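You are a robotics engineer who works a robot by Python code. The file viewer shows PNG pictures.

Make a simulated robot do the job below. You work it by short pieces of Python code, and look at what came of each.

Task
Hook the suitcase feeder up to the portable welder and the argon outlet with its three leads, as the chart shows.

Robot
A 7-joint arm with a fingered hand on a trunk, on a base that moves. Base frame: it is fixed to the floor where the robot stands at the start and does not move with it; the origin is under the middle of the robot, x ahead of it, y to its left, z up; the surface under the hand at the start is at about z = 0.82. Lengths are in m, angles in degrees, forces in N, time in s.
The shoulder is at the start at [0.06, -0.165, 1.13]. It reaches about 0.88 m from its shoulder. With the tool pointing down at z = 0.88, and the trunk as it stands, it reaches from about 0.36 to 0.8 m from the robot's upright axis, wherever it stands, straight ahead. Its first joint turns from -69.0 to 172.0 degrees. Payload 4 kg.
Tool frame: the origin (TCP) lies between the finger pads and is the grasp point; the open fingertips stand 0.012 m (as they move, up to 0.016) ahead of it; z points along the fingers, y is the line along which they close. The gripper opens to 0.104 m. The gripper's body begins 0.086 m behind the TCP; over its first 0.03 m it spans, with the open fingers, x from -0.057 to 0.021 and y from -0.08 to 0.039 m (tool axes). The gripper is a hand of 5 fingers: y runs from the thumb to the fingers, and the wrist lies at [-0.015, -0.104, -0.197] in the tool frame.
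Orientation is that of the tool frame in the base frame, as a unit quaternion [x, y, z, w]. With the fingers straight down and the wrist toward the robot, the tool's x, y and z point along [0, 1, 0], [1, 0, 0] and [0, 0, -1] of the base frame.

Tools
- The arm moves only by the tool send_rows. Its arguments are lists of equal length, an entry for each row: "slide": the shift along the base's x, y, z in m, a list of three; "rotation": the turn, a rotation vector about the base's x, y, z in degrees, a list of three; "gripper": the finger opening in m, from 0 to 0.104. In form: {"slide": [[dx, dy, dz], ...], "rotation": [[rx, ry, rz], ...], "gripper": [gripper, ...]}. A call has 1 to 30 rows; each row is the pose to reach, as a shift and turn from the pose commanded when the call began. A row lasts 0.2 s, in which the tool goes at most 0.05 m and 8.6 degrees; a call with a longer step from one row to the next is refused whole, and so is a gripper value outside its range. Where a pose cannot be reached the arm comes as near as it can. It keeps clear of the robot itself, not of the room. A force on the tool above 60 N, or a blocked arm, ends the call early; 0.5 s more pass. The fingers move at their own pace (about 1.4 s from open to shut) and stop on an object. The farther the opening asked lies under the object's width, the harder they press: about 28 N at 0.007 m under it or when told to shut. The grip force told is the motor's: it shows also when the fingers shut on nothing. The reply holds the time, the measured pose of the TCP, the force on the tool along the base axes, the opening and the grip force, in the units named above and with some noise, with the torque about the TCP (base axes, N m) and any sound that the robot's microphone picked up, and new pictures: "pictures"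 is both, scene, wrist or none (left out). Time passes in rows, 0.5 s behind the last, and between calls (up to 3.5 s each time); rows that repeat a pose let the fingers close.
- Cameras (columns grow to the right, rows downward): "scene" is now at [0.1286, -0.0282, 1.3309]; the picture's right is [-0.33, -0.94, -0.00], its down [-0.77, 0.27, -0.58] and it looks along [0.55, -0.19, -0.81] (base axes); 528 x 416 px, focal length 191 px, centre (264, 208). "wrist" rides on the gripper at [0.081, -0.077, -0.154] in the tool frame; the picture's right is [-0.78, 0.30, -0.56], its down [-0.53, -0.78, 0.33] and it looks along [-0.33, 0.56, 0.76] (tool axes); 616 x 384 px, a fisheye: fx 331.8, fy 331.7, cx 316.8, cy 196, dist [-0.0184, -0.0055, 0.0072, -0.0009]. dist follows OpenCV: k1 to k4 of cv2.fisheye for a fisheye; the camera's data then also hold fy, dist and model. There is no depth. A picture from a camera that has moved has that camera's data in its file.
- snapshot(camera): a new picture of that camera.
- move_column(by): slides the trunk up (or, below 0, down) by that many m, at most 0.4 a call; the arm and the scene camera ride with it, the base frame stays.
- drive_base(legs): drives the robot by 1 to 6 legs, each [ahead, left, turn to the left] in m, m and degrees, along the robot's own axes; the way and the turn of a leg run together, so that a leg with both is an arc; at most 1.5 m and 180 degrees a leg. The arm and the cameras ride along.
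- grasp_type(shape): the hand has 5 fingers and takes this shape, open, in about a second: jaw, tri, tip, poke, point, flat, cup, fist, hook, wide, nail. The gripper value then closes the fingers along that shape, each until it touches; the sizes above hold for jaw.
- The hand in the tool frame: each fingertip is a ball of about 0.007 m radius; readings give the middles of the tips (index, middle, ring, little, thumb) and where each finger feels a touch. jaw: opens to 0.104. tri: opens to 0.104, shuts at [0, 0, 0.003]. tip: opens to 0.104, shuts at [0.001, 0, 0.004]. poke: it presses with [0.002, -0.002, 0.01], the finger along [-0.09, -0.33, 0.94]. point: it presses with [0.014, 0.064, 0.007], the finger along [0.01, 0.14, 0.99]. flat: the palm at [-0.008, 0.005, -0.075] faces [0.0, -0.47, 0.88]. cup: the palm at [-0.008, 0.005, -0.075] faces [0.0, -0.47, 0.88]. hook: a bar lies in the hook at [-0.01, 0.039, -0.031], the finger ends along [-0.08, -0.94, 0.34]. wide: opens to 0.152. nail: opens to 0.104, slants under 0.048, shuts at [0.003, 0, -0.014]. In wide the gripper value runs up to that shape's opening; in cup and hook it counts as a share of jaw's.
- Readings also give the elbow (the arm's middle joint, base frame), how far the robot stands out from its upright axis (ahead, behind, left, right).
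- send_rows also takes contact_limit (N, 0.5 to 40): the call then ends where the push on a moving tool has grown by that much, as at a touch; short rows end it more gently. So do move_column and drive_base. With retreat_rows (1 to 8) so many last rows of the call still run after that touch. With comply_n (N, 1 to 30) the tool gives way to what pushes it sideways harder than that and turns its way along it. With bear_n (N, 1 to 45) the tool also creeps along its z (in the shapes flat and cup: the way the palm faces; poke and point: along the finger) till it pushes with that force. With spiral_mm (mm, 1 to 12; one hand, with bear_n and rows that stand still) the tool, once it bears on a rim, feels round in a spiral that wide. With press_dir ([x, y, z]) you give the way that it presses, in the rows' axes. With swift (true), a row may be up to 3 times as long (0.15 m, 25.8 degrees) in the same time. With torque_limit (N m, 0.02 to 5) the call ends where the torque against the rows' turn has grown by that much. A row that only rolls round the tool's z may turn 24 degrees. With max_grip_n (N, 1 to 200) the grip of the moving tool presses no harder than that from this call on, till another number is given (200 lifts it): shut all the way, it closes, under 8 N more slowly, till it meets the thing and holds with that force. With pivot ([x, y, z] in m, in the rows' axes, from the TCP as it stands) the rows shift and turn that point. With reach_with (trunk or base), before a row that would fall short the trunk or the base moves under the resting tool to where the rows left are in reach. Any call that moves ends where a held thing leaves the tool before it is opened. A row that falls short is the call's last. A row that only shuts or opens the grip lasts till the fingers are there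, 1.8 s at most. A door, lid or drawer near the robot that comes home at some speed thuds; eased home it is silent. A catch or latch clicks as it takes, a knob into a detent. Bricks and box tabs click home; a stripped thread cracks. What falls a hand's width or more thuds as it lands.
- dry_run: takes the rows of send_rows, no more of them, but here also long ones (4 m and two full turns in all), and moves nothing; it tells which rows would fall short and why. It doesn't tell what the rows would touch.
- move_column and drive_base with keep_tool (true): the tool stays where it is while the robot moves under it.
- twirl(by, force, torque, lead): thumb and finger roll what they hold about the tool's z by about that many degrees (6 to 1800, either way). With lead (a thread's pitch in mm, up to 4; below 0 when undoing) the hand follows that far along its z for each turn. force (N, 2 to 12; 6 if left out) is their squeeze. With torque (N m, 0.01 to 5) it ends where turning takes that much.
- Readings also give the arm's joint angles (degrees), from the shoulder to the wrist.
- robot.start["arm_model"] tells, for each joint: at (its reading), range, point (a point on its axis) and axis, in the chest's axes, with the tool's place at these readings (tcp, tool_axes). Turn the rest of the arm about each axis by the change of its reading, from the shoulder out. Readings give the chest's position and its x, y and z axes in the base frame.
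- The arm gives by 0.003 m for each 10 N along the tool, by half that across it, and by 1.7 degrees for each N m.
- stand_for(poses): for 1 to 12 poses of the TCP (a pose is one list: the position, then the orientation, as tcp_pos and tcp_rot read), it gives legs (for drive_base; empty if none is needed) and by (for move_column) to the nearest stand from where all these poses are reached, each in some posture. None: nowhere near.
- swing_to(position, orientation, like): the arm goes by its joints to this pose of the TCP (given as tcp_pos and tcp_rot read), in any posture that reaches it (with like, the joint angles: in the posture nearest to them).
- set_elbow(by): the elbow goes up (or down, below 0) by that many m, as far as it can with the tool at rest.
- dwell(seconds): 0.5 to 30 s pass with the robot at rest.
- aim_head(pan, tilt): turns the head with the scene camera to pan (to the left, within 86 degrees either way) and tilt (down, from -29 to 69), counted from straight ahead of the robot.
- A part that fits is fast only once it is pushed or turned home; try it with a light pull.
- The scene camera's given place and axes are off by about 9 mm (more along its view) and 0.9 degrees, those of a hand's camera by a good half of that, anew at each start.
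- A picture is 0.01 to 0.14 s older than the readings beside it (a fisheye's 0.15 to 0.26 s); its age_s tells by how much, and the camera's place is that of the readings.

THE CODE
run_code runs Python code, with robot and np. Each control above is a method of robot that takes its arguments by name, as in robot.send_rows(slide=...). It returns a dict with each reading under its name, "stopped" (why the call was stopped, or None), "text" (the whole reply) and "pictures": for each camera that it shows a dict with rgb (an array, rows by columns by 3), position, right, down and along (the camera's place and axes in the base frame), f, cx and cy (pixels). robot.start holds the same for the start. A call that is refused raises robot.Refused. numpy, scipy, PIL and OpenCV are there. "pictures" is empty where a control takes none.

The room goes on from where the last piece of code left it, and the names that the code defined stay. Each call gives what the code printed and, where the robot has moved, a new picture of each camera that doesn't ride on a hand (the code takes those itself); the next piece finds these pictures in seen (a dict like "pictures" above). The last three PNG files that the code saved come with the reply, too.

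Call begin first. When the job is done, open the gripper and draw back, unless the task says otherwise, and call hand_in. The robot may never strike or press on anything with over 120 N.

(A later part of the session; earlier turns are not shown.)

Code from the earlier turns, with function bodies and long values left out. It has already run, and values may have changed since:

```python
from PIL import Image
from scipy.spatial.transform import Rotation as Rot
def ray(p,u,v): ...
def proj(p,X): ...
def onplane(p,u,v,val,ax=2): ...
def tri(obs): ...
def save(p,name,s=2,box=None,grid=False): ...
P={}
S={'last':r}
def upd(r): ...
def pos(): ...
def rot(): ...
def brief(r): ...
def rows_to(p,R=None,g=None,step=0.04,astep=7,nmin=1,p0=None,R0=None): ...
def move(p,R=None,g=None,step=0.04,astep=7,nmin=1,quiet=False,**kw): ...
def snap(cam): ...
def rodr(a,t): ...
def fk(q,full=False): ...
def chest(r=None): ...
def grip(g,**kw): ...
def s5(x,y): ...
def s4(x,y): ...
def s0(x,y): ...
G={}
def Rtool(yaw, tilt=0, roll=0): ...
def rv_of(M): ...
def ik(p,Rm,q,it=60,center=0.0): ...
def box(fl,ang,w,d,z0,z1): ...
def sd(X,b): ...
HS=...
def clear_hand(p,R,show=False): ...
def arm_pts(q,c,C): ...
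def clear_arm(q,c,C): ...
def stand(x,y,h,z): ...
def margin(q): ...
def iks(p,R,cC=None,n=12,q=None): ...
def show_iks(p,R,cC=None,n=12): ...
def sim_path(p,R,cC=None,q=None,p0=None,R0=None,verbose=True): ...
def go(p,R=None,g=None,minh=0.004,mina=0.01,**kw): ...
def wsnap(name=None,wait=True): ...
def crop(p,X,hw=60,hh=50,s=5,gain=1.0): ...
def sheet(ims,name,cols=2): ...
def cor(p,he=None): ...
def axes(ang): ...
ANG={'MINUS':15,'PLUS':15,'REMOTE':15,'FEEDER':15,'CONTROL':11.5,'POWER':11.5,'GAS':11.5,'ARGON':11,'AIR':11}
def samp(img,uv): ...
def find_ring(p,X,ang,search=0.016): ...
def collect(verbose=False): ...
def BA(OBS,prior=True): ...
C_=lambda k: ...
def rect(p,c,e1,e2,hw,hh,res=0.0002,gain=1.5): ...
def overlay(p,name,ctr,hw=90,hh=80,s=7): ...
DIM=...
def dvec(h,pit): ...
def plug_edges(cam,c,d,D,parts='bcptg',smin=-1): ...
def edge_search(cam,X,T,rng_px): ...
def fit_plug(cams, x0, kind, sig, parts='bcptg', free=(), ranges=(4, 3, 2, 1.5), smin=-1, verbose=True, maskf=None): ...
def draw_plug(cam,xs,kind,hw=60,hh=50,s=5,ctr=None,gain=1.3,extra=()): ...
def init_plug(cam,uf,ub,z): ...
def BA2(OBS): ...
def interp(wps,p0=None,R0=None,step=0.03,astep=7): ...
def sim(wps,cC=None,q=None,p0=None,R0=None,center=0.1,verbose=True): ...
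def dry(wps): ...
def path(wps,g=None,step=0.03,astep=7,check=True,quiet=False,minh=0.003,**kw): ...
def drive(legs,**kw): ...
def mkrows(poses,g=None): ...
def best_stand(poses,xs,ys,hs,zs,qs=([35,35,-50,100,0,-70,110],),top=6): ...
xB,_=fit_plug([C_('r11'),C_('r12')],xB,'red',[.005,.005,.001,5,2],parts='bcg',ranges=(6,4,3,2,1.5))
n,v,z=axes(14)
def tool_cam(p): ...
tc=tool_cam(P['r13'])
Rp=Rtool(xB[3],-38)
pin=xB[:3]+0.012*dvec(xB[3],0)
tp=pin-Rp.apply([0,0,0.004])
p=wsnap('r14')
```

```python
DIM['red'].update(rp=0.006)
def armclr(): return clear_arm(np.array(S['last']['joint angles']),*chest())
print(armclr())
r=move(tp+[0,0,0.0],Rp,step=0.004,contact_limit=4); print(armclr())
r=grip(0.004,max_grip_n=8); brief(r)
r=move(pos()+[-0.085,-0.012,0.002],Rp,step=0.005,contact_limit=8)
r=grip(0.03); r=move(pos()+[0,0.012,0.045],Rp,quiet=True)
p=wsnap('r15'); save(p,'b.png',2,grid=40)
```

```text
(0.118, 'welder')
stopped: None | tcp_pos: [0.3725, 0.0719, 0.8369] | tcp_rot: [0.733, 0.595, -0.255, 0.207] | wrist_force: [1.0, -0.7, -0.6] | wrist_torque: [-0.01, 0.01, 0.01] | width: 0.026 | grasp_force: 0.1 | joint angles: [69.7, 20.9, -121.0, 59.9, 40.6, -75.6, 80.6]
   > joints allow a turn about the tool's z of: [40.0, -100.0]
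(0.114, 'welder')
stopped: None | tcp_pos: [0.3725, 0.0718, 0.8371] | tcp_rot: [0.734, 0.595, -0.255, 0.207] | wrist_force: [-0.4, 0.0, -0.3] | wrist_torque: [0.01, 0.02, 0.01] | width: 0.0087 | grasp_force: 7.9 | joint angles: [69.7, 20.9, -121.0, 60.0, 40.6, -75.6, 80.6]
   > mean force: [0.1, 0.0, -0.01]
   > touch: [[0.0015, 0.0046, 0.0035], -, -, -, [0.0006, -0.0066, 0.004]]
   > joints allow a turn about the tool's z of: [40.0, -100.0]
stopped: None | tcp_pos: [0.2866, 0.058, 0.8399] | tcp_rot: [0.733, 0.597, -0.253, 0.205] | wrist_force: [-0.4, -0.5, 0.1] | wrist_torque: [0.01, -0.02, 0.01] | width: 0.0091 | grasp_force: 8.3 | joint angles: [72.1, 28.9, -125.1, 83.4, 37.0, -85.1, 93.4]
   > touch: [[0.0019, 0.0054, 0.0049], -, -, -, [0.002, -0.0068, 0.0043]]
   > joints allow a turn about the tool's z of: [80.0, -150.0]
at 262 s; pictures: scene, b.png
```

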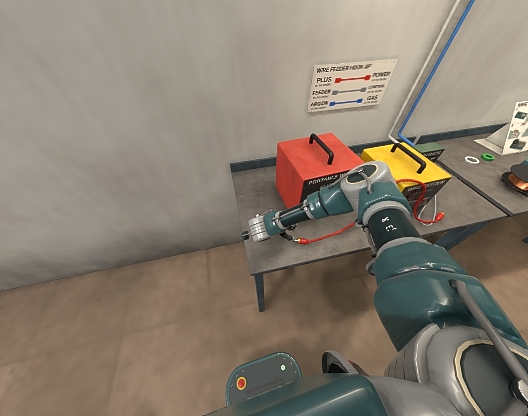

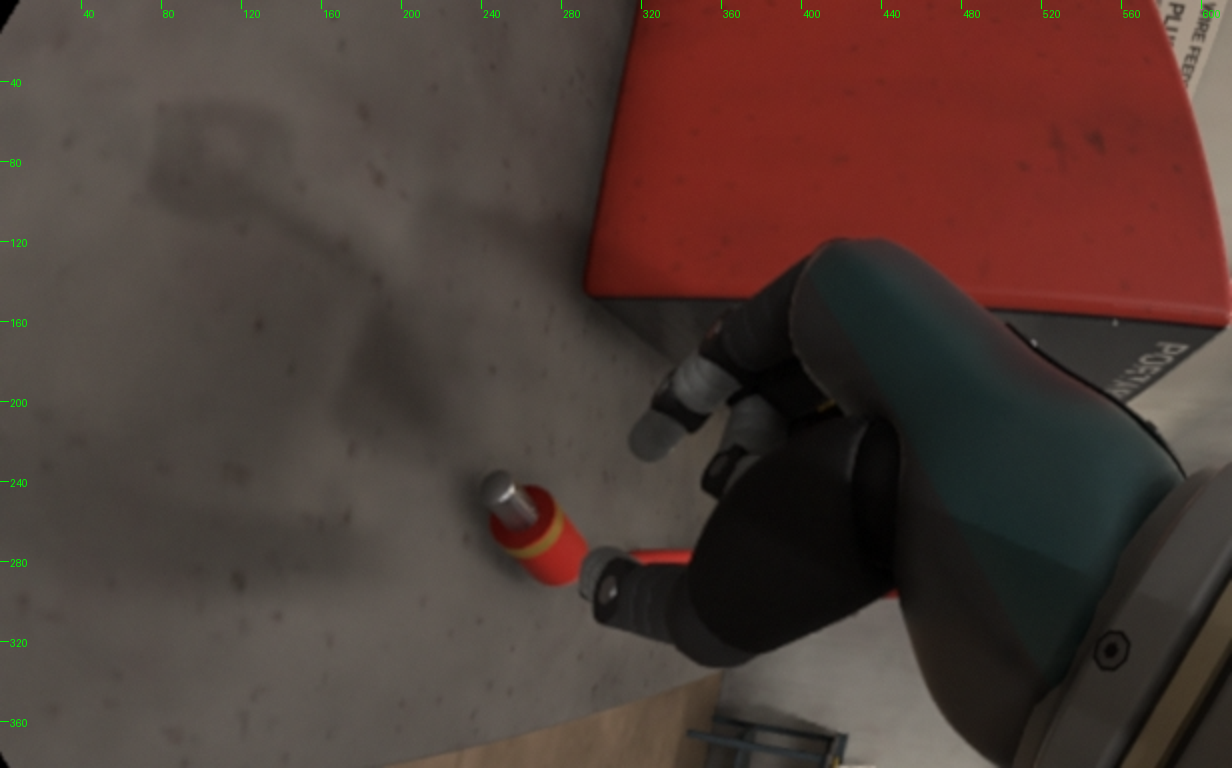

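```python
r=upd(robot.grasp_type(shape='tri')); r=grip(0.042)
r=path([([0.275,0.03,0.91],Rtool(85,0)),([0.275,0.01,0.875],Rtool(85,30))]); p=wsnap('r16'); save(p,'b.png',2,grid=40)
xB=np.array([0.286,0.044,0.8325,85,0.])
xB,_=fit_plug([C_('r15'),C_('r16')],xB,'red',[.006,.006,.001,10,2],parts='bg',ranges=(8,6,4,3,2,1.5))
sheet([draw_plug(C_(k),xB,'red',70,50,5) for k in ['r15','r16']],'a.png')
```

```text
sim hand (0.041, 'welder', 6) arm (0.148, 'welder') err 0.0 margin 28 [ 31.  73. -73.  96.  18. -11. 100.]
stopped: None | tcp_pos: [0.2729, 0.0102, 0.8749] | tcp_rot: [0.711, 0.653, 0.191, -0.177] | wrist_force: [-0.3, -0.3, -0.5] | wrist_torque: [-0.03, 0.03, 0.0] | width: 0.0425 | grasp_force: 0.0 | joint angles: [51.2, 73.2, -98.0, 96.5, -9.5, -11.4, 133.2]
   > joints allow a turn about the tool's z of: [190.0, -10.0]
red [ 0.2851  0.0448  0.8292 75.0941 -3.3903] sd [0.0002 0.0003 0.0002 0.7634 1.289 ] {} rms 1.02
at 268 s; pictures: scene, b.png, a.png
```

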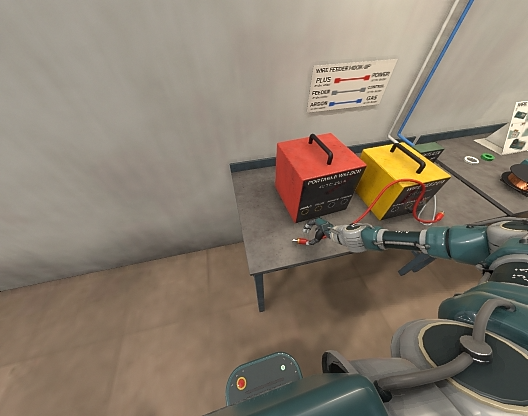

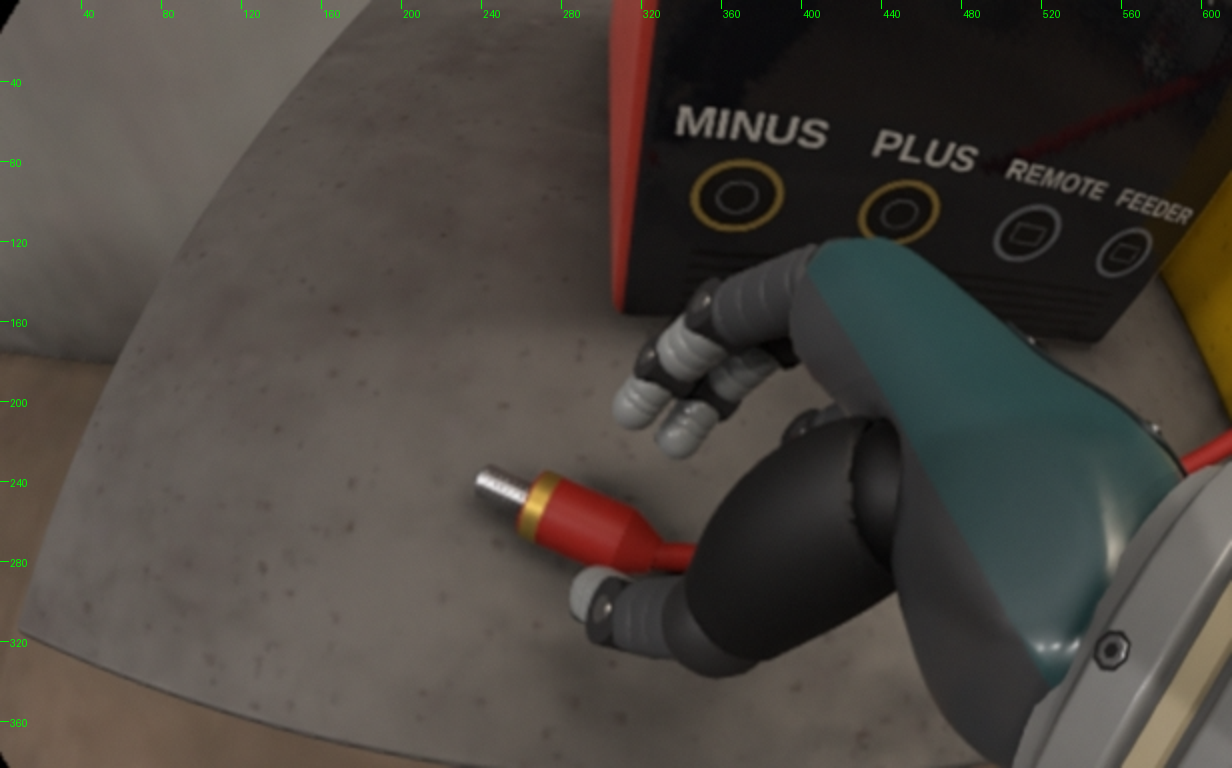

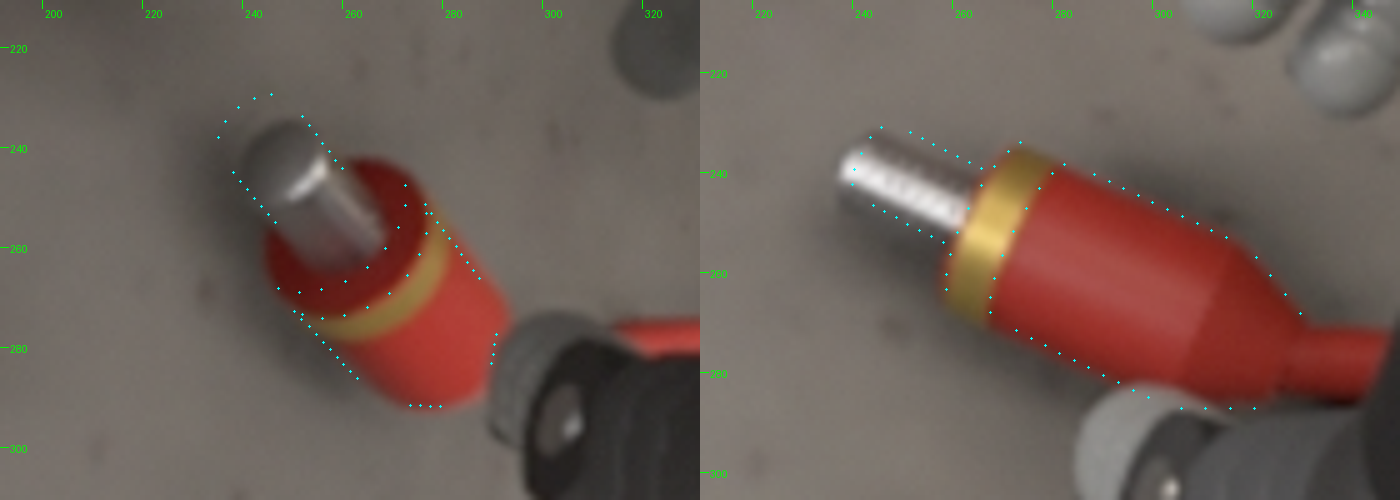

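```python
xB,_=fit_plug([C_('r16')],[0.285,0.045,0.8325,75,0],'red',[.006,.006,.0005,10,.7],parts='bg',ranges=(6,4,3,2,1.5))
r=drive([[0,-0.13,0]],keep_tool=True); brief(r)
def grasp_pose(x,back,tilt,dz=0.0,roll=0):
    R=Rtool(x[3],tilt+x[4],roll); return x[:3]-back*dvec(x[3],x[4])+[0,0,dz]-R.apply([0,0,0.0037]),R
tp,Rg=grasp_pose(xB,0.021,30,0.0006); print(tp,clear_hand(tp,Rg))
n,v,z=axes(14); Ri=Rtool(14,30)
W=[(tp,Rg),(tp+[0,-0.01,0.06],Rg),(G['PLUS']-0.075*n,Ri),(G['PLUS']-0.023*n,Ri)]
sim(W); print(dry(W))
p=wsnap('r17'); xB,_=fit_plug([cor(p)],xB,'red',[.006,.006,.0005,10,.7],parts='bg',ranges=(4,3,2,1.5))
Image.fromarray(draw_plug(cor(p),xB,'red',70,50,5)).save('a.png')
```

```text
red [ 0.2826  0.0453  0.8322 78.8685  0.1021] sd [0.0003 0.0002 0.0005 0.7738 0.6467] {} rms 0.5
None [-0.2432, 0.0791, 12.0] [0.2739, 0.0045, 0.8747] [-0.2375, 0.0728, 1.3381]
stopped: None | tcp_pos: [0.2739, 0.0045, 0.8747] | tcp_rot: [0.713, 0.651, 0.192, -0.175] | wrist_force: [0.6, 0.4, -0.2] | wrist_torque: [0.01, -0.03, 0.01] | width: 0.0425 | grasp_force: 0.1 | joint angles: [54.8, 61.8, -102.7, 106.6, -5.0, -32.6, 131.7]
[0.2782 0.0229 0.836 ] {'table': (-0.0, 1), 'welder': (0.051, 5), 'hW': (0.217, 7)}
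sim hand (0.005, 'welder', 0) arm (0.08, 'welder') err 0.0 margin 26 [ 14.  17. -18.  91. -23. -84. 115.]
every row is in reach
red [ 0.2831  0.0448  0.832  79.3557  0.2359] sd [0.0003 0.0002 0.0005 0.7481 0.6454] {} rms 0.42
at 272 s; pictures: scene, a.png
```

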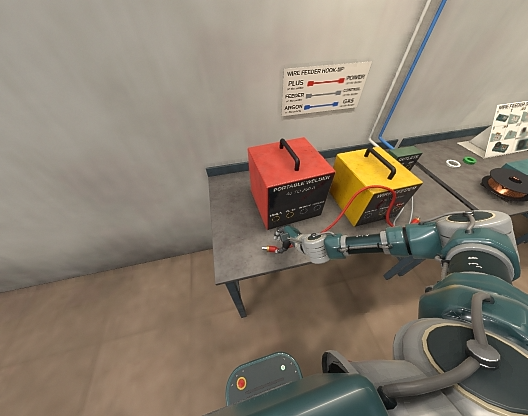

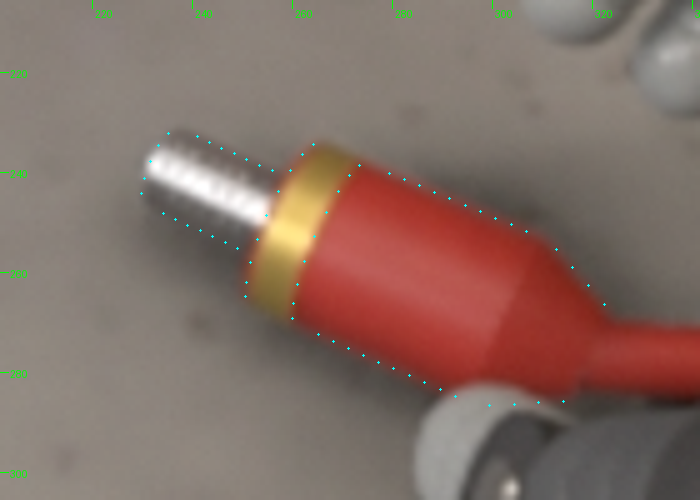

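```python
def fine(p,R,**kw):
    return move(p,R,quiet=True,**kw)
def touches(r=None):
    r=r or S['last']
    for l in r['text'].split('\n'):
        if l.startswith('touch'): return l
tp,Rg=grasp_pose(xB,0.021,30,0.0006)
r=fine(tp+[0,0,0.02],Rg); r=fine(tp+[0,0,0.004],Rg,step=0.005); r=move(tp,Rg,step=0.002,contact_limit=3)
r=grip(0.005,max_grip_n=20); brief(r); print(r['fingertips'])
p=wsnap('r18',wait=False); xh,_=fit_plug([cor(p)],xB,'red',[.004,.004,.004,10,10],parts='bg',ranges=(4,3,2,1.5))
Image.fromarray(draw_plug(cor(p),xh,'red',70,50,7)).save('a.png')
def inhand(x,p):
    Ri=p['rot'].inv(); c=Ri.apply(x[:3]-p['tcp']); d=Ri.apply(dvec(x[3],x[4])); return c,d
c_,d_=inhand(xh,p); print(c_,d_,c_-0.021*d_)
```

```text
stopped: None | tcp_pos: [0.2783, 0.0206, 0.8366] | tcp_rot: [0.741, 0.618, 0.202, -0.17] | wrist_force: [-0.1, 0.3, 1.3] | wrist_torque: [0.02, -0.03, -0.03] | width: 0.0425 | grasp_force: 0.0 | joint angles: [47.8, 55.4, -98.7, 100.7, -9.9, -37.2, 138.2]
   > touch: [-, [-0.0138, 0.0262, 0.0118], -, -, -]
   > joints allow a turn about the tool's z of: [120.0, -30.0]
stopped: None | tcp_pos: [0.2783, 0.021, 0.8364] | tcp_rot: [0.741, 0.618, 0.202, -0.17] | wrist_force: [0.3, 0.6, 1.0] | wrist_torque: [-0.01, -0.06, 0.0] | width: 0.0212 | grasp_force: 14.0 | joint angles: [47.7, 55.4, -98.7, 100.6, -10.0, -37.2, 138.2]
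   > mean force: [0.54, -0.19, 1.08]
   > touch: [[0.0082, 0.0119, 0.0054], [-0.0091, 0.0132, 0.0044], -, -, [0.0, -0.0121, 0.0012]]
   > joints allow a turn about the tool's z of: [120.0, -30.0]
[[0.0092, 0.0164, 0.0041], [-0.0088, 0.0164, 0.0039], [-0.0251, -0.0064, -0.0615], [-0.0365, -0.008, -0.0684], [-0.0001, -0.0165, 0.0018]]
red [ 0.2831  0.0444  0.8305 79.672  -0.483 ] sd [0.0006 0.0003 0.0012 0.8413 1.3573] {} rms 0.59
[0.0175 0.0006 0.0173] [0.8564 0.0004 0.5164] [-0.0005  0.0006  0.0064]
at 276 s; pictures: scene, a.png
```

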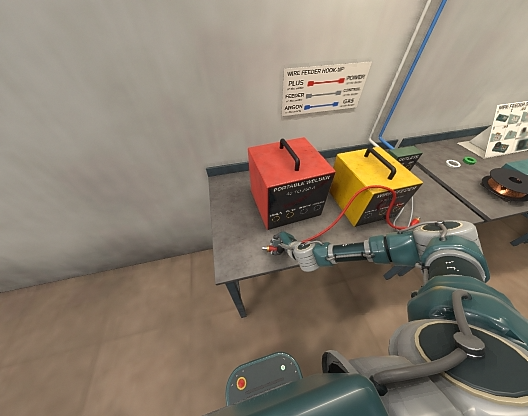

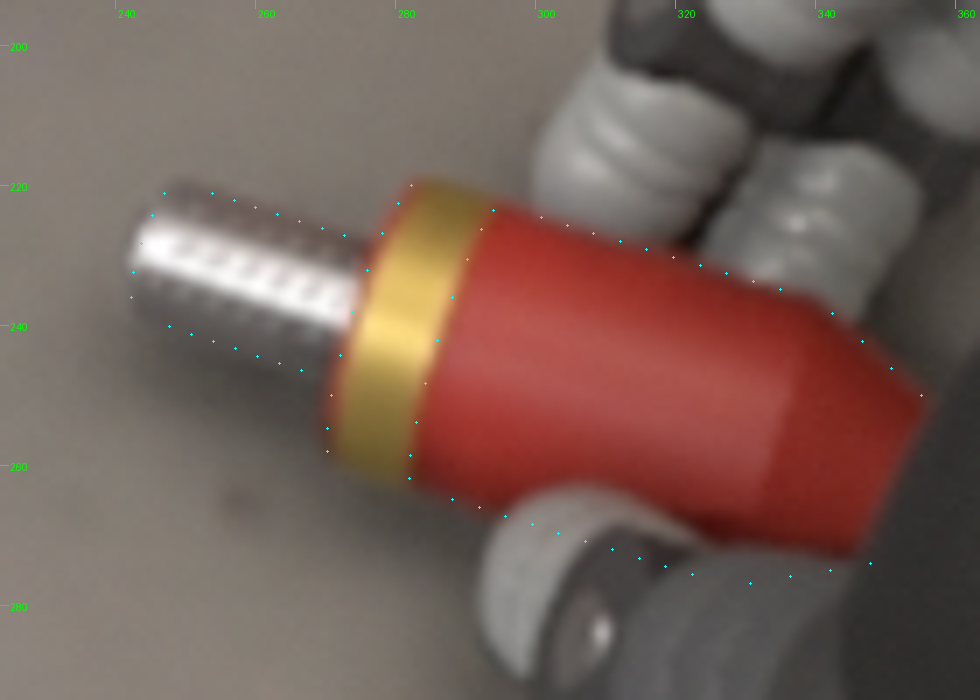

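```python
thumbmask=lambda e: 1.0*~((e[:,0]>288)&(e[:,1]>256))
xh,Dh=fit_plug([C_('r18')],np.r_[xh[:2],0.8325,xh[3],0],'red',[.004,.004,.0002,10,.3],parts='bg',free=('R','c0','c1'),ranges=(3,2,1.5),maskf=thumbmask)
DIM['red'].update(R=Dh['R'],c0=Dh['c0'],c1=Dh['c1'])
H={}; H['c'],H['d']=inhand(xh,P['r18']); H['kind']='red'; print(H)
def plug_now(p=None,R=None):
    p=pos() if p is None else p; R=rot() if R is None else R
    d=R.apply(H['d']); return np.r_[p+R.apply(H['c']),np.degrees(np.arctan2(d[1],d[0])),np.degrees(np.arcsin(d[2]))]
def track(name=None,sig=(.003,.003,.003,8,8),ranges=(6,4,3,2,1.5),parts='bg',wait=False):
    p=wsnap(name,wait=wait); pc=cor(p)
    x,_=fit_plug([pc],plug_now(),H['kind'],list(sig),parts=parts,ranges=ranges,maskf=thumbmask,verbose=False)
    H['c'],H['d']=inhand(x,p); d=H['d']; mid=H['c']-d*(H['c'][0]/d[0])
    print('in hand c',H['c'],'tilt %.1f yaw %.1f'%(np.degrees(np.arctan2(d[2],d[0])),np.degrees(np.arcsin(d[1]))),'at x=0',mid,'| world',x)
    return pc,x
def sock_pose(nm,gap,Rn,off=(0,0),S_=None):
    # tool pose that puts the pin's tip 'gap' before the socket; Rn nominal tool orientation
    n,v,z=axes(ANG[nm]); d=Rn.apply(H['d']); ax=np.cross(d,n); R=Rot.from_rotvec(ax/np.linalg.norm(ax)*np.arccos(np.clip(d@n,-1,1)))*Rn
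    tip=H['c']+DIM[H['kind']]['Lp']*H['d']; X=(G[nm] if S_ is None else S_)
    return X-gap*n+off[0]*v+off[1]*z-R.apply(tip),R
def tip_rel(nm):
    n,v,z=axes(ANG[nm]); t=pos()+rot().apply(H['c']+DIM[H['kind']]['Lp']*H['d'])-G[nm]; return np.array([t@n,t@v,t@z])*1000
pi,Ri=sock_pose('PLUS',0.02,Rtool(14,30))
r=path([(pos()+[0,-0.005,0.04],rot()),([0.30,-0.035,0.89],Rtool(45,30)),(pi,Ri)],step=0.015,astep=6)
pc,x=track('r19'); Image.fromarray(draw_plug(pc,x,'red',100,70,6,extra=[G['PLUS']])).save('a.png'); save(pc,'b.png',1.5)
o=find_ring(pc,G['PLUS'],14,0.008); print(o,proj(pc,G['PLUS']),tip_rel('PLUS'))
```

```text
red [ 0.2824  0.0443  0.8325 79.7829 -0.0098] sd [0.0006 0.0013 0.0002 0.7385 0.2949] {'R': np.float64(0.012), 'c0': np.float64(0.0002), 'c1': np.float64(0.0074)} rms 0.47
{'c': array([ 0.0184, -0.0001,  0.0154]), 'd': array([ 0.8606, -0.0016,  0.5093]), 'kind': 'red'}
sim hand (0.046, 'welder', 0) arm (0.122, 'welder') err 0.0 margin 26 [ 11.  27. -27. 100. -17. -89. 124.]
stopped: None | tcp_pos: [0.3401, -0.0802, 0.9014] | tcp_rot: [0.958, 0.113, 0.261, -0.03] | wrist_force: [1.0, 0.3, -1.2] | wrist_torque: [0.01, 0.02, 0.01] | width: 0.0211 | grasp_force: 19.8 | joint angles: [46.6, 48.4, -82.0, 100.7, 13.3, -91.2, 161.2]
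   > touch: [[0.0085, 0.0117, 0.0036], [-0.0064, 0.0133, 0.002], -, -, [0.0007, -0.013, 0.0017]]
   > joints allow a turn about the tool's z of: [90.0, -130.0]
in hand c [0.0185 0.0001 0.0165] tilt 33.8 yaw -0.0 at x=0 [0.     0.0001 0.004 ] | world [ 0.3638 -0.0746  0.8966 13.4488 -3.3582]
(array([217.6396, 216.7693]), np.float64(0.01591831232335357), np.float64(0.9833333333333333), np.float64(0.2242452095286503)) [215.2655 219.8073] [-20.6215  -0.0389  -0.1561]
at 280 s; pictures: scene, a.png, b.png
```

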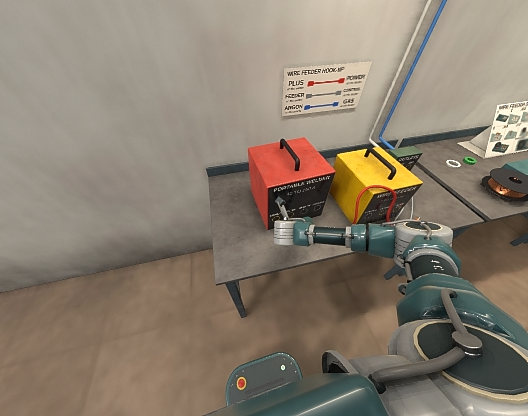

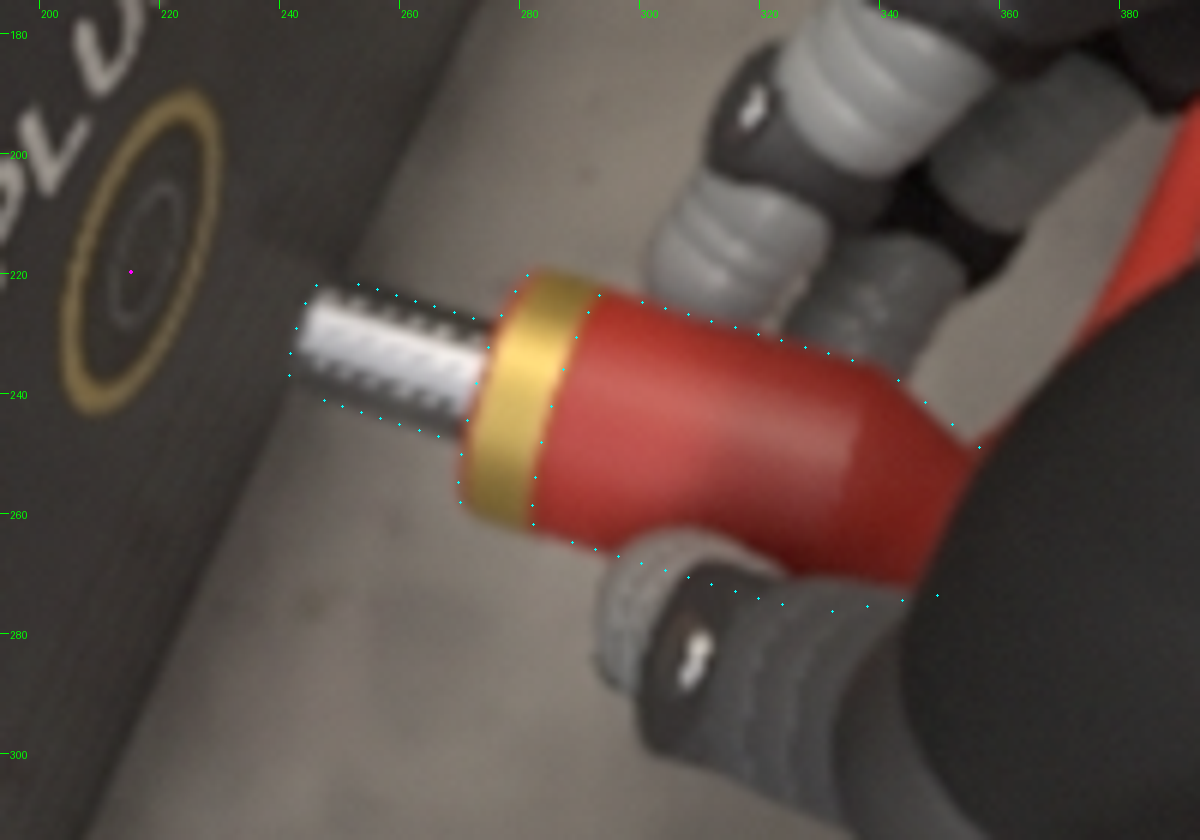

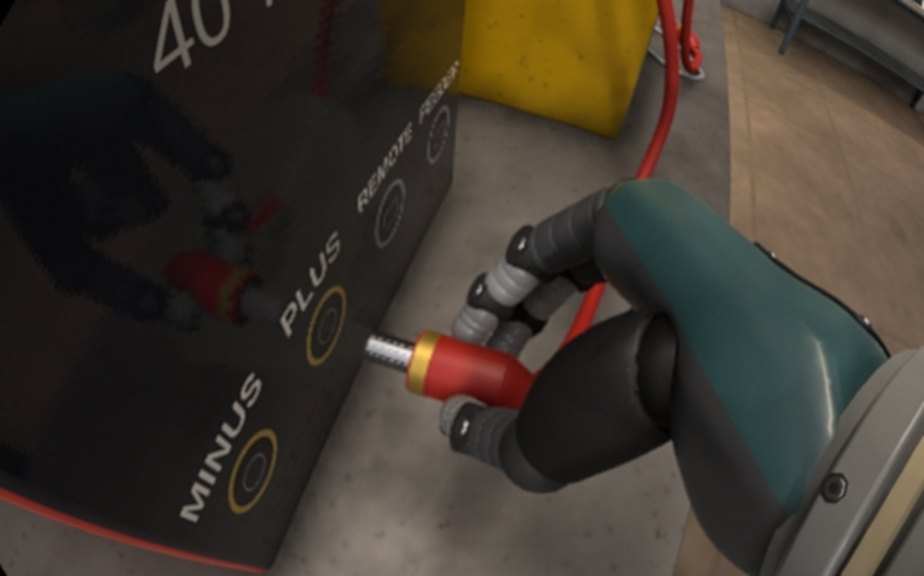

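```python
ZS=0.8955
def see_sock(pc,nm,S_=None,search=0.006):
    X=G[nm] if S_ is None else S_
    o=find_ring(pc,X,ANG[nm],search)
    if o is None: print('ring not found'); return X
    Y=onplane(pc,*o[0],ZS); n,v,z=axes(ANG[nm]); print('ring',np.round(o[1:],4),'shift n,v mm',round((Y-G[nm])@n*1000,1),round((Y-G[nm])@v*1000,1)); return Y
def tip_rel(nm,S_=None):
    n,v,z=axes(ANG[nm]); t=pos()+rot().apply(H['c']+DIM[H['kind']]['Lp']*H['d'])-(G[nm] if S_ is None else S_); return (np.array([t@n,t@v,t@z])*1000).round(1)
Sk=see_sock(pc,'PLUS')
pi,Ri=sock_pose('PLUS',0.005,rot(),S_=Sk); r=fine(pi,Ri,step=0.006)
pc,x=track('r20'); Sk=see_sock(pc,'PLUS',Sk); print(tip_rel('PLUS',Sk)); i1=draw_plug(pc,x,'red',80,50,5,extra=[Sk])
pi,Ri=sock_pose('PLUS',0.003,rot(),S_=Sk); r=fine(pi,Ri,step=0.006); print(tip_rel('PLUS',Sk))
n,v,z=axes(14)
r=move(pos()+0.016*n,rot(),step=0.001,contact_limit=5); print(tip_rel('PLUS',Sk))
pc,x=track('r21'); print(tip_rel('PLUS',Sk)); sheet([i1,draw_plug(pc,x,'red',80,50,5,extra=[Sk])],'a.png',1)
```

```text
ring [0.0159 0.9833 0.2248] shift n,v mm -0.4 -2.5
in hand c [0.0182 0.0002 0.0159] tilt 32.0 yaw -0.6 at x=0 [0.     0.0005 0.0046] | world [ 0.3807 -0.0735  0.8952 14.8289  1.797 ]
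ring [0.0151 0.8    0.0574] shift n,v mm 2.1 0.1
[-6.  -2.7  0.3]
[-3.5 -0.6  0.6]
stopped: stopped in row 15: the force on the tool changed by as much as was asked; the commanded pose now lies on the row's line, as far along as the tool got | tcp_pos: [0.3682, -0.0733, 0.898] | tcp_rot: [0.954, 0.114, 0.275, -0.031] | wrist_force: [-3.0, 0.3, 0.0] | wrist_torque: [-0.01, 0.0, 0.03] | width: 0.021 | grasp_force: 19.9 | joint angles: [44.7, 45.5, -77.2, 95.5, 10.7, -89.0, 158.1]
   > touch: [[0.0085, 0.0125, 0.0045], [-0.0082, 0.0128, 0.0023], -, -, [-0.0001, -0.0113, 0.0016]]
   > joints allow a turn about the tool's z of: [200.0, -130.0]
   > stopped in row 15: the force on the tool changed by as much as was asked; the commanded pose now lies on the row's line, as far along as the tool got
[ 5.8 -0.1 -1.3]
in hand c [0.0185 0.0002 0.0151] tilt 29.4 yaw -2.1 at x=0 [0.     0.001  0.0047] | world [ 0.3913 -0.0679  0.895  15.7308  2.7068]
[5.7 0.5 0.5]
at 285 s; pictures: scene, a.png
```

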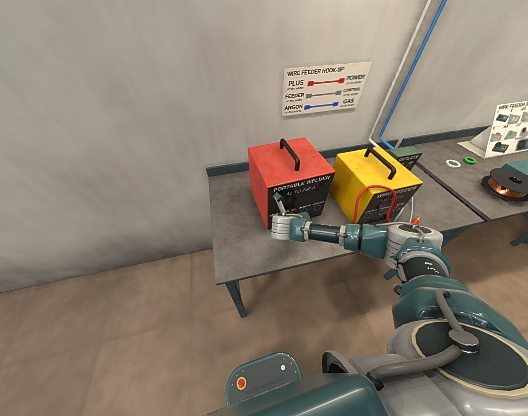

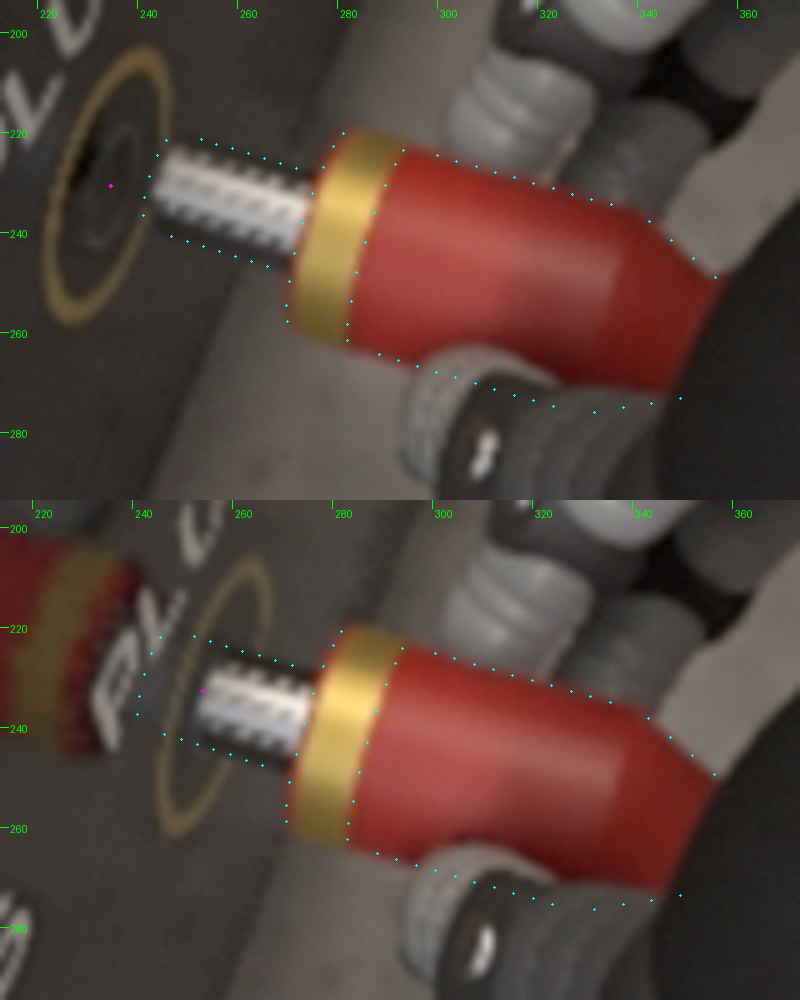

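```python
r=move(pos()+0.019*n,rot(),step=0.001,contact_limit=16); print(tip_rel('PLUS',Sk))
pc,x=track('r22',parts='b'); print(tip_rel('PLUS',Sk)); Image.fromarray(draw_plug(pc,x,'red',80,50,7,extra=[Sk])).save('a.png')
```

```text
stopped: None | tcp_pos: [0.3769, -0.0719, 0.8988] | tcp_rot: [0.956, 0.113, 0.27, -0.029] | wrist_force: [-16.3, -3.7, 1.0] | wrist_torque: [-0.01, 0.02, 0.01] | width: 0.0212 | grasp_force: 20.0 | joint angles: [45.5, 43.8, -76.6, 92.5, 11.4, -88.5, 156.3]
   > touch: [[0.0074, 0.0121, 0.0041], [-0.009, 0.0124, 0.0021], -, -, [-0.0018, -0.0124, 0.002]]
   > joints allow a turn about the tool's z of: [200.0, -130.0]
[14.4 -0.4  0.8]
in hand c [ 0.0184 -0.0001  0.0153] tilt 29.3 yaw -2.0 at x=0 [0.     0.0006 0.0049] | world [ 0.3999 -0.0663  0.8954 15.3969  2.1632]
[14.4 -0.1  0.6]
at 289 s; pictures: scene, a.png
```

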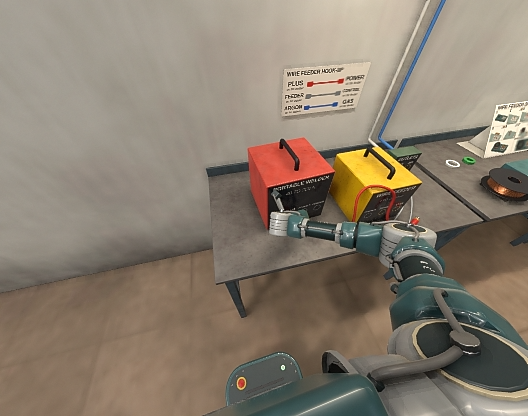

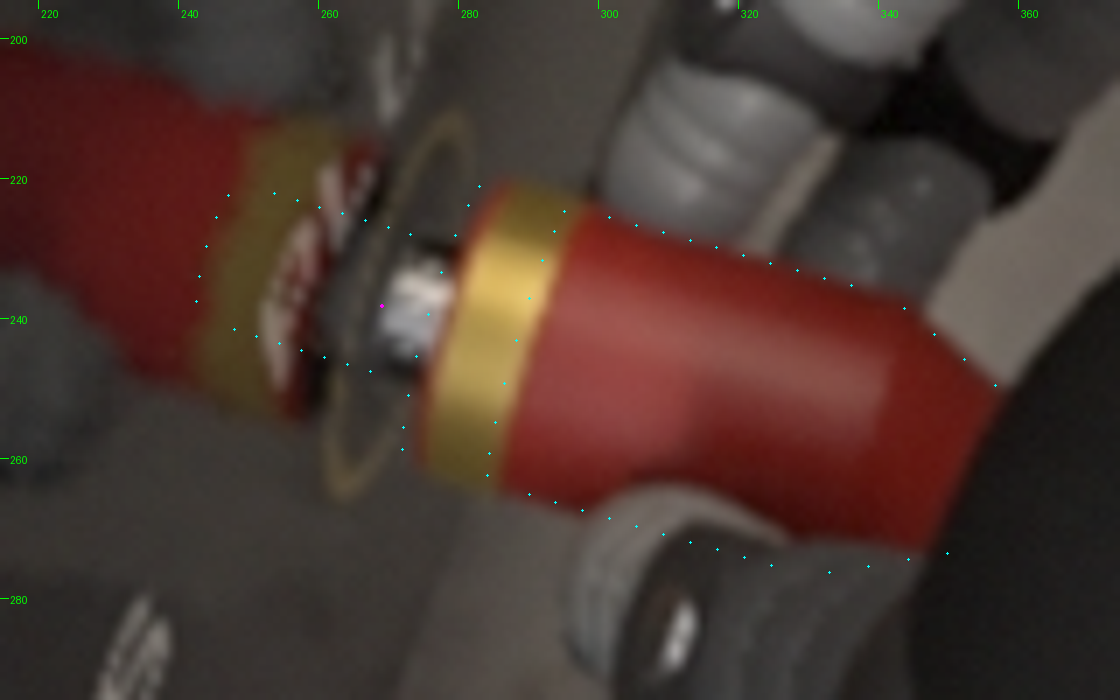

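```python
def push(nm,d,limit=None,step=0.001,S_=None,lat=(0,0),**kw):
    n,v,z=axes(ANG[nm]); N=max(1,int(np.ceil(abs(d)/step))); D=d*n+lat[0]*v+lat[1]*z
    if limit: kw['contact_limit']=limit
    r=upd(robot.send_rows(slide=[list(D*(i+1)/N) for i in range(N)],rotation=[[0,0,0]]*N,gripper=[S['g']]*N,**kw))
    F=np.array(r['wrist_force']); T=np.array(r['wrist_torque'])
    ex=[l for l in r['text'].split('\n') if not l.startswith(('time_s','tcp_','wrist_','width','grasp_force','shape','fingertips','joint','elbow','trunk','robot x','stands','chest','head','touch'))]
    print('tip',tip_rel(nm,S_),'F n,v,z',np.round([F@n,F@v,F@z],1),'T',np.round([T@n,T@v,T@z],2),'w',r['width'],r['grasp_force'],[e[:70] for e in ex]); return r
for i in range(4):
    r=push('PLUS',0.003,S_=Sk,max_grip_n=26)
    if -np.array(r['wrist_force'])@n>27 or 'click' in r['text']: break
pc,x=track('r23'); print(tip_rel('PLUS',Sk),touches()); Image.fromarray(draw_plug(pc,x,'red',80,50,7,extra=[Sk])).save('a.png')
```

```text
tip [20.2  0.7  0.5] F n,v,z [-14.1   0.9   1.5] T [ 0.   -0.04  0.01] w 0.0203 26.1 ['heard: snap']
tip [23.   0.5  1.3] F n,v,z [-17.7   1.3   2.8] T [ 0.05  0.02 -0.12] w 0.0203 26.2 []
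tip [21.4  1.2  1.6] F n,v,z [-20.3   1.    2.2] T [ 0.09  0.05 -0.13] w 0.0203 26.0 []
tip [24.8  0.6  2.4] F n,v,z [-23.8   2.5   4. ] T [ 0.12  0.03 -0.15] w 0.0203 26.0 []
in hand c [ 0.0186 -0.0011  0.0171] tilt 27.5 yaw -6.7 at x=0 [0.     0.0013 0.0074] | world [ 0.4106 -0.0618  0.8957 19.8743  3.9788]
[25.7  3.3  1.6] touch: [[0.0074, 0.0116, 0.0034], [-0.0093, 0.0134, 0.0015], -, -, [-0.0044, -0.0118, 0.0026]]
at 293 s; pictures: scene, a.png
```

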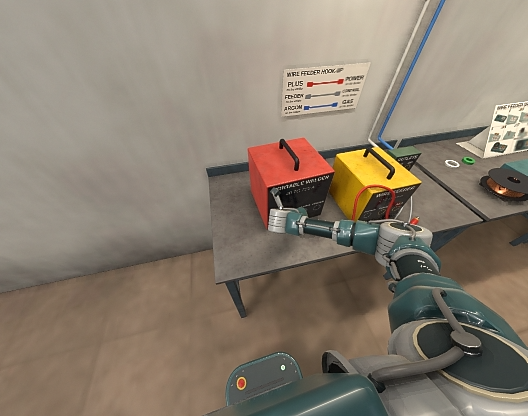

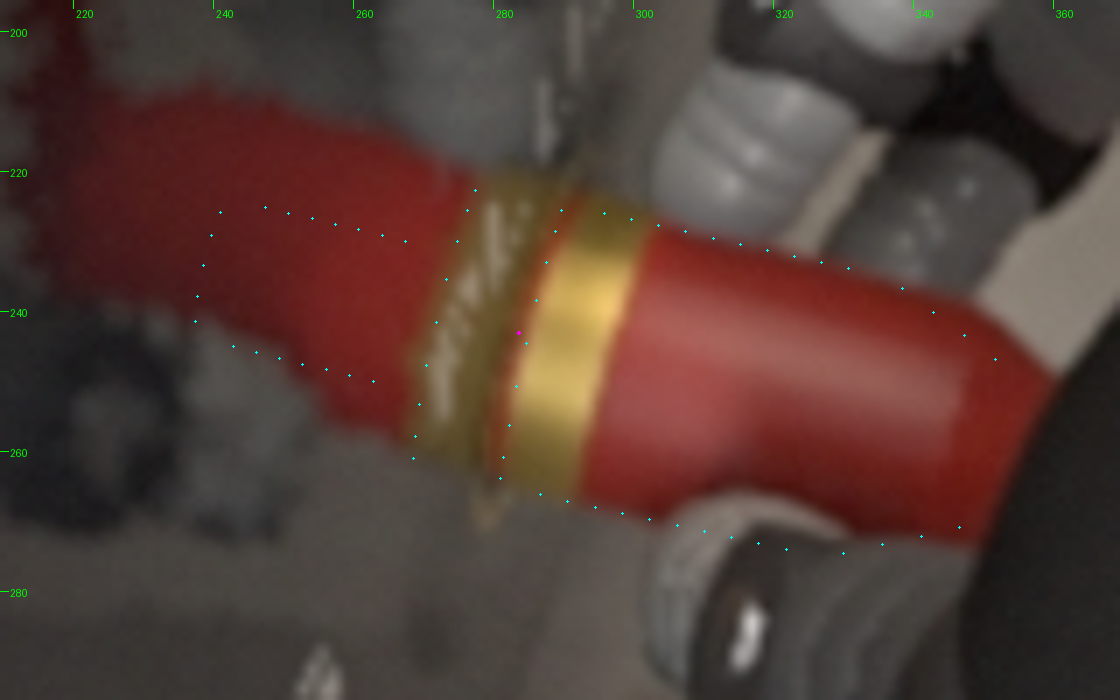

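```python
def Fn(nm):
    return np.array(S['last']['wrist_force'])@axes(ANG[nm])[0]
for i in range(10):
    r=push('PLUS',-0.004 if Fn('PLUS')<-6 else -0.002,S_=Sk)
    if Fn('PLUS')>4: break
p=wsnap('r24'); i1=crop(cor(p),Sk,80,50,5,1.3)
r=push('PLUS',0.002,S_=Sk)
r=grip(0.042); brief(r)
r=move(pos()-0.015*n+[0,0,0.035],rot(),step=0.006,contact_limit=5)
r=path([(G['PLUS']-0.09*n+[0,0.0,0.06],Rtool(45,35))],quiet=True)
p=wsnap('r25'); sheet([i1,crop(cor(p),Sk,80,50,5,1.3)],'a.png',1); save(p,'b.png',2)
```

```text
tip [25.2  3.4  1.6] F n,v,z [-16.1   2.    4.2] T [ 0.05 -0.01 -0.07] w 0.0203 25.7 []
tip [24.3  2.9  1. ] F n,v,z [-11.7   1.4   2.6] T [ 0.05 -0.01 -0.08] w 0.0202 26.2 []
tip [23.8  3.1  0.9] F n,v,z [-5.   1.5  2.3] T [ 0.   -0.04 -0.02] w 0.0199 25.5 []
tip [23.3  4.2  1.1] F n,v,z [-3.1  0.8  0.7] T [ 0.03 -0.04 -0.03] w 0.0203 25.9 []
tip [23.   4.3  1.1] F n,v,z [1.  1.1 1.3] T [-0.01 -0.06  0.01] w 0.0201 25.9 []
tip [21.9  3.7  1.1] F n,v,z [6.1 0.  0.4] T [-0.04 -0.04  0.  ] w 0.0194 26.1 []
tip [21.9  3.6  1. ] F n,v,z [4.1 0.4 1.4] T [-0.01 -0.04 -0.04] w 0.019 26.1 []
stopped: None | tcp_pos: [0.3832, -0.069, 0.8998] | tcp_rot: [0.954, 0.113, 0.275, -0.032] | wrist_force: [0.0, -0.1, 0.5] | wrist_torque: [0.01, -0.04, -0.03] | width: 0.0418 | grasp_force: 0.1 | joint angles: [45.0, 43.7, -75.5, 92.5, 10.6, -88.2, 156.1]
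   > mean force: [0.36, 0.06, 0.24]
   > joints allow a turn about the tool's z of: [200.0, -130.0]
stopped: None | tcp_pos: [0.3675, -0.0745, 0.9341] | tcp_rot: [0.954, 0.113, 0.275, -0.032] | wrist_force: [1.4, 0.0, 0.1] | wrist_torque: [0.0, 0.02, -0.02] | width: 0.0418 | grasp_force: 0.0 | joint angles: [45.2, 47.5, -73.6, 100.6, 12.0, -92.9, 155.1]
   > joints allow a turn about the tool's z of: [80.0, -130.0]
sim hand (0.028, 'welder', 0) arm (0.122, 'welder') err 0.0 margin 23 [ 17.  64. -48. 117.   4. -64. 132.]
at 306 s; pictures: scene, a.png, b.png
```

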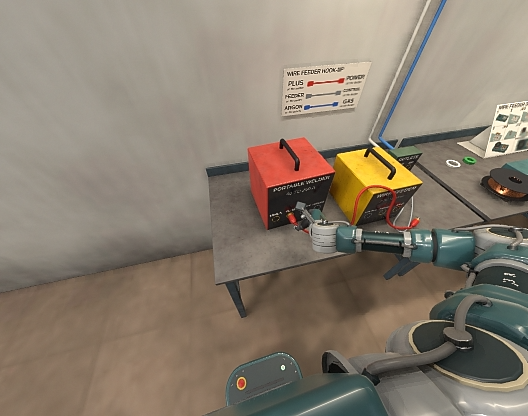

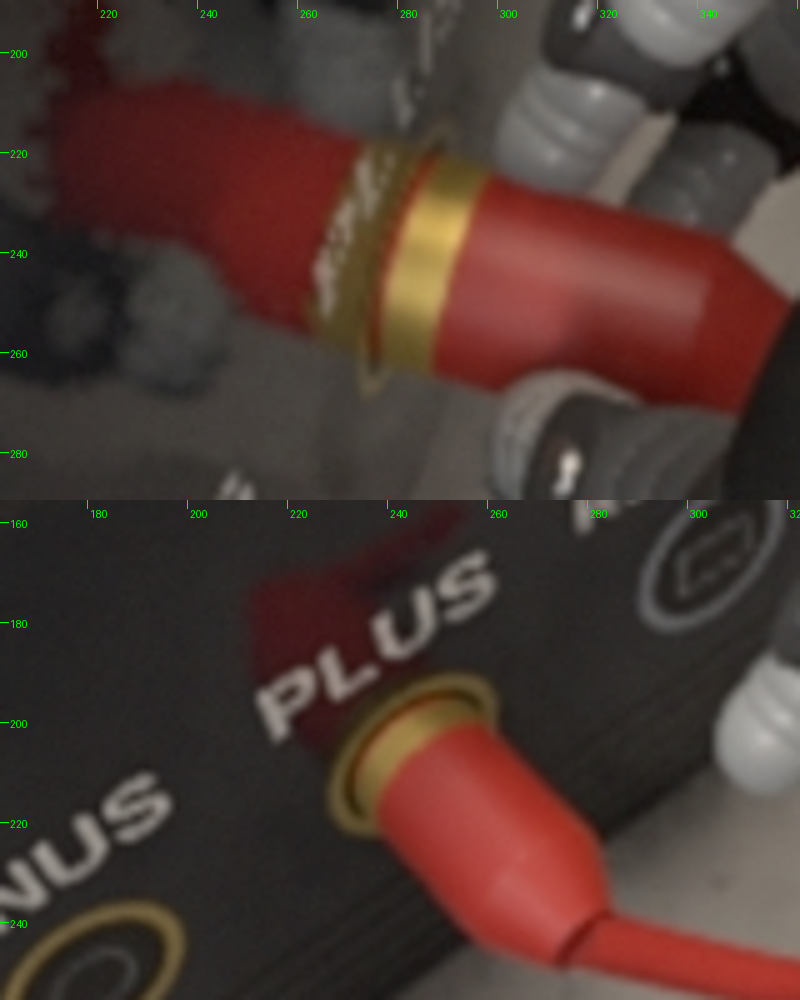

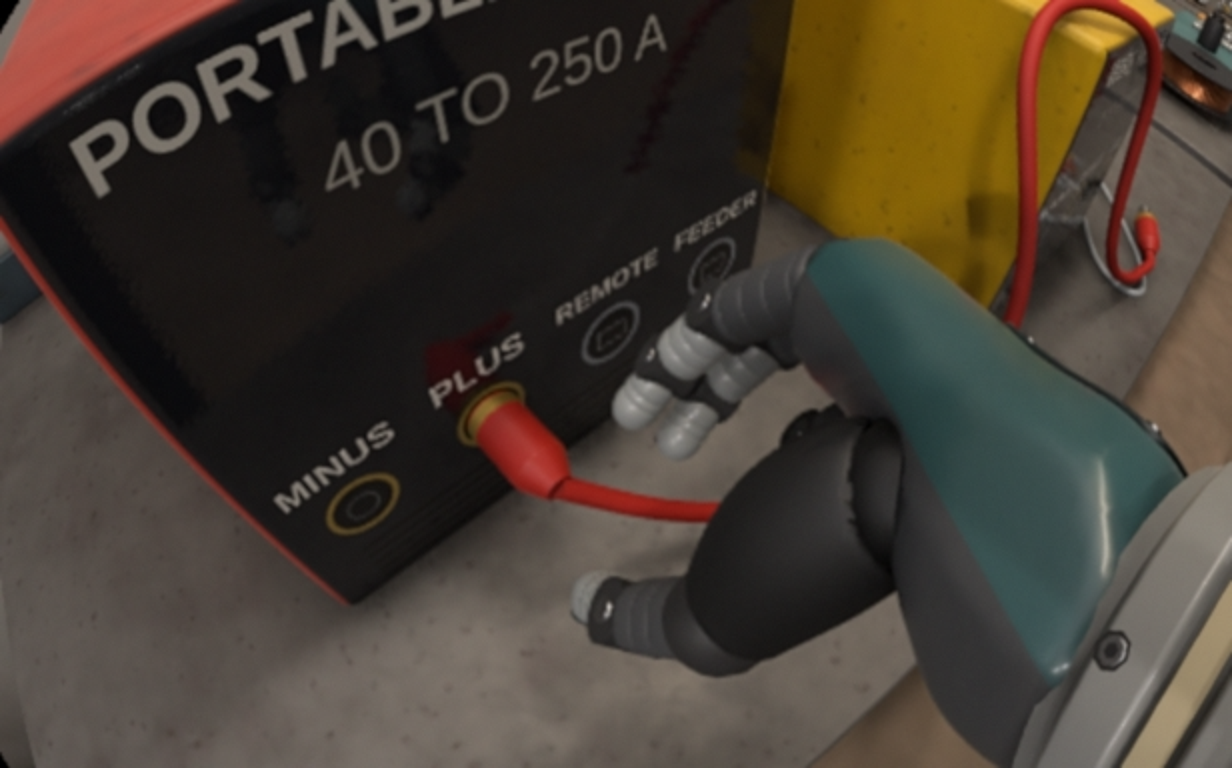

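```python
r=path([([0.25,-0.09,1.0],Rtool(70,20))],quiet=True)
r=drive([[-0.10,0,0],[0,-0.65,0],[0.09,0,0]])
r=path([([0.35,-0.70,0.93],Rtool(110,5))]); p=wsnap('r26'); save(p,'a.png',2,grid=40)
r=upd(robot.aim_head(pan=0,tilt=50)); save(r['pictures']['scene'],'b.png',4,box=(120,100,450,330))
```

```text
sim hand (0.071, 'welder', 5) arm (0.209, 'welder') err 0.0 margin 15 [ 38.  81. -68. 129.  22. -56. 109.]
drive clearance (0.104, 'feeder') (0.23, 'feeder')
None [-0.1079, -0.5744, 12.4] [0.3809, -0.7363, 1.0008] [-0.1088, -0.5782, 1.338]
sim hand (0.088, 'feeder', 5) arm (0.195, 'feeder') err 0.0 margin 16 [ 41.  74. -78. 122.  24. -42.  67.]
stopped: None | tcp_pos: [0.3496, -0.6985, 0.9287] | tcp_rot: [0.571, 0.82, 0.027, -0.036] | wrist_force: [0.3, -0.4, -0.1] | wrist_torque: [0.01, 0.0, -0.02] | width: 0.0418 | grasp_force: 0.0 | joint angles: [47.2, 74.7, -85.6, 122.7, 22.5, -41.6, 70.5]
   > joints allow a turn about the tool's z of: [120.0, -20.0]
at 317 s; pictures: scene, a.png, b.png
```

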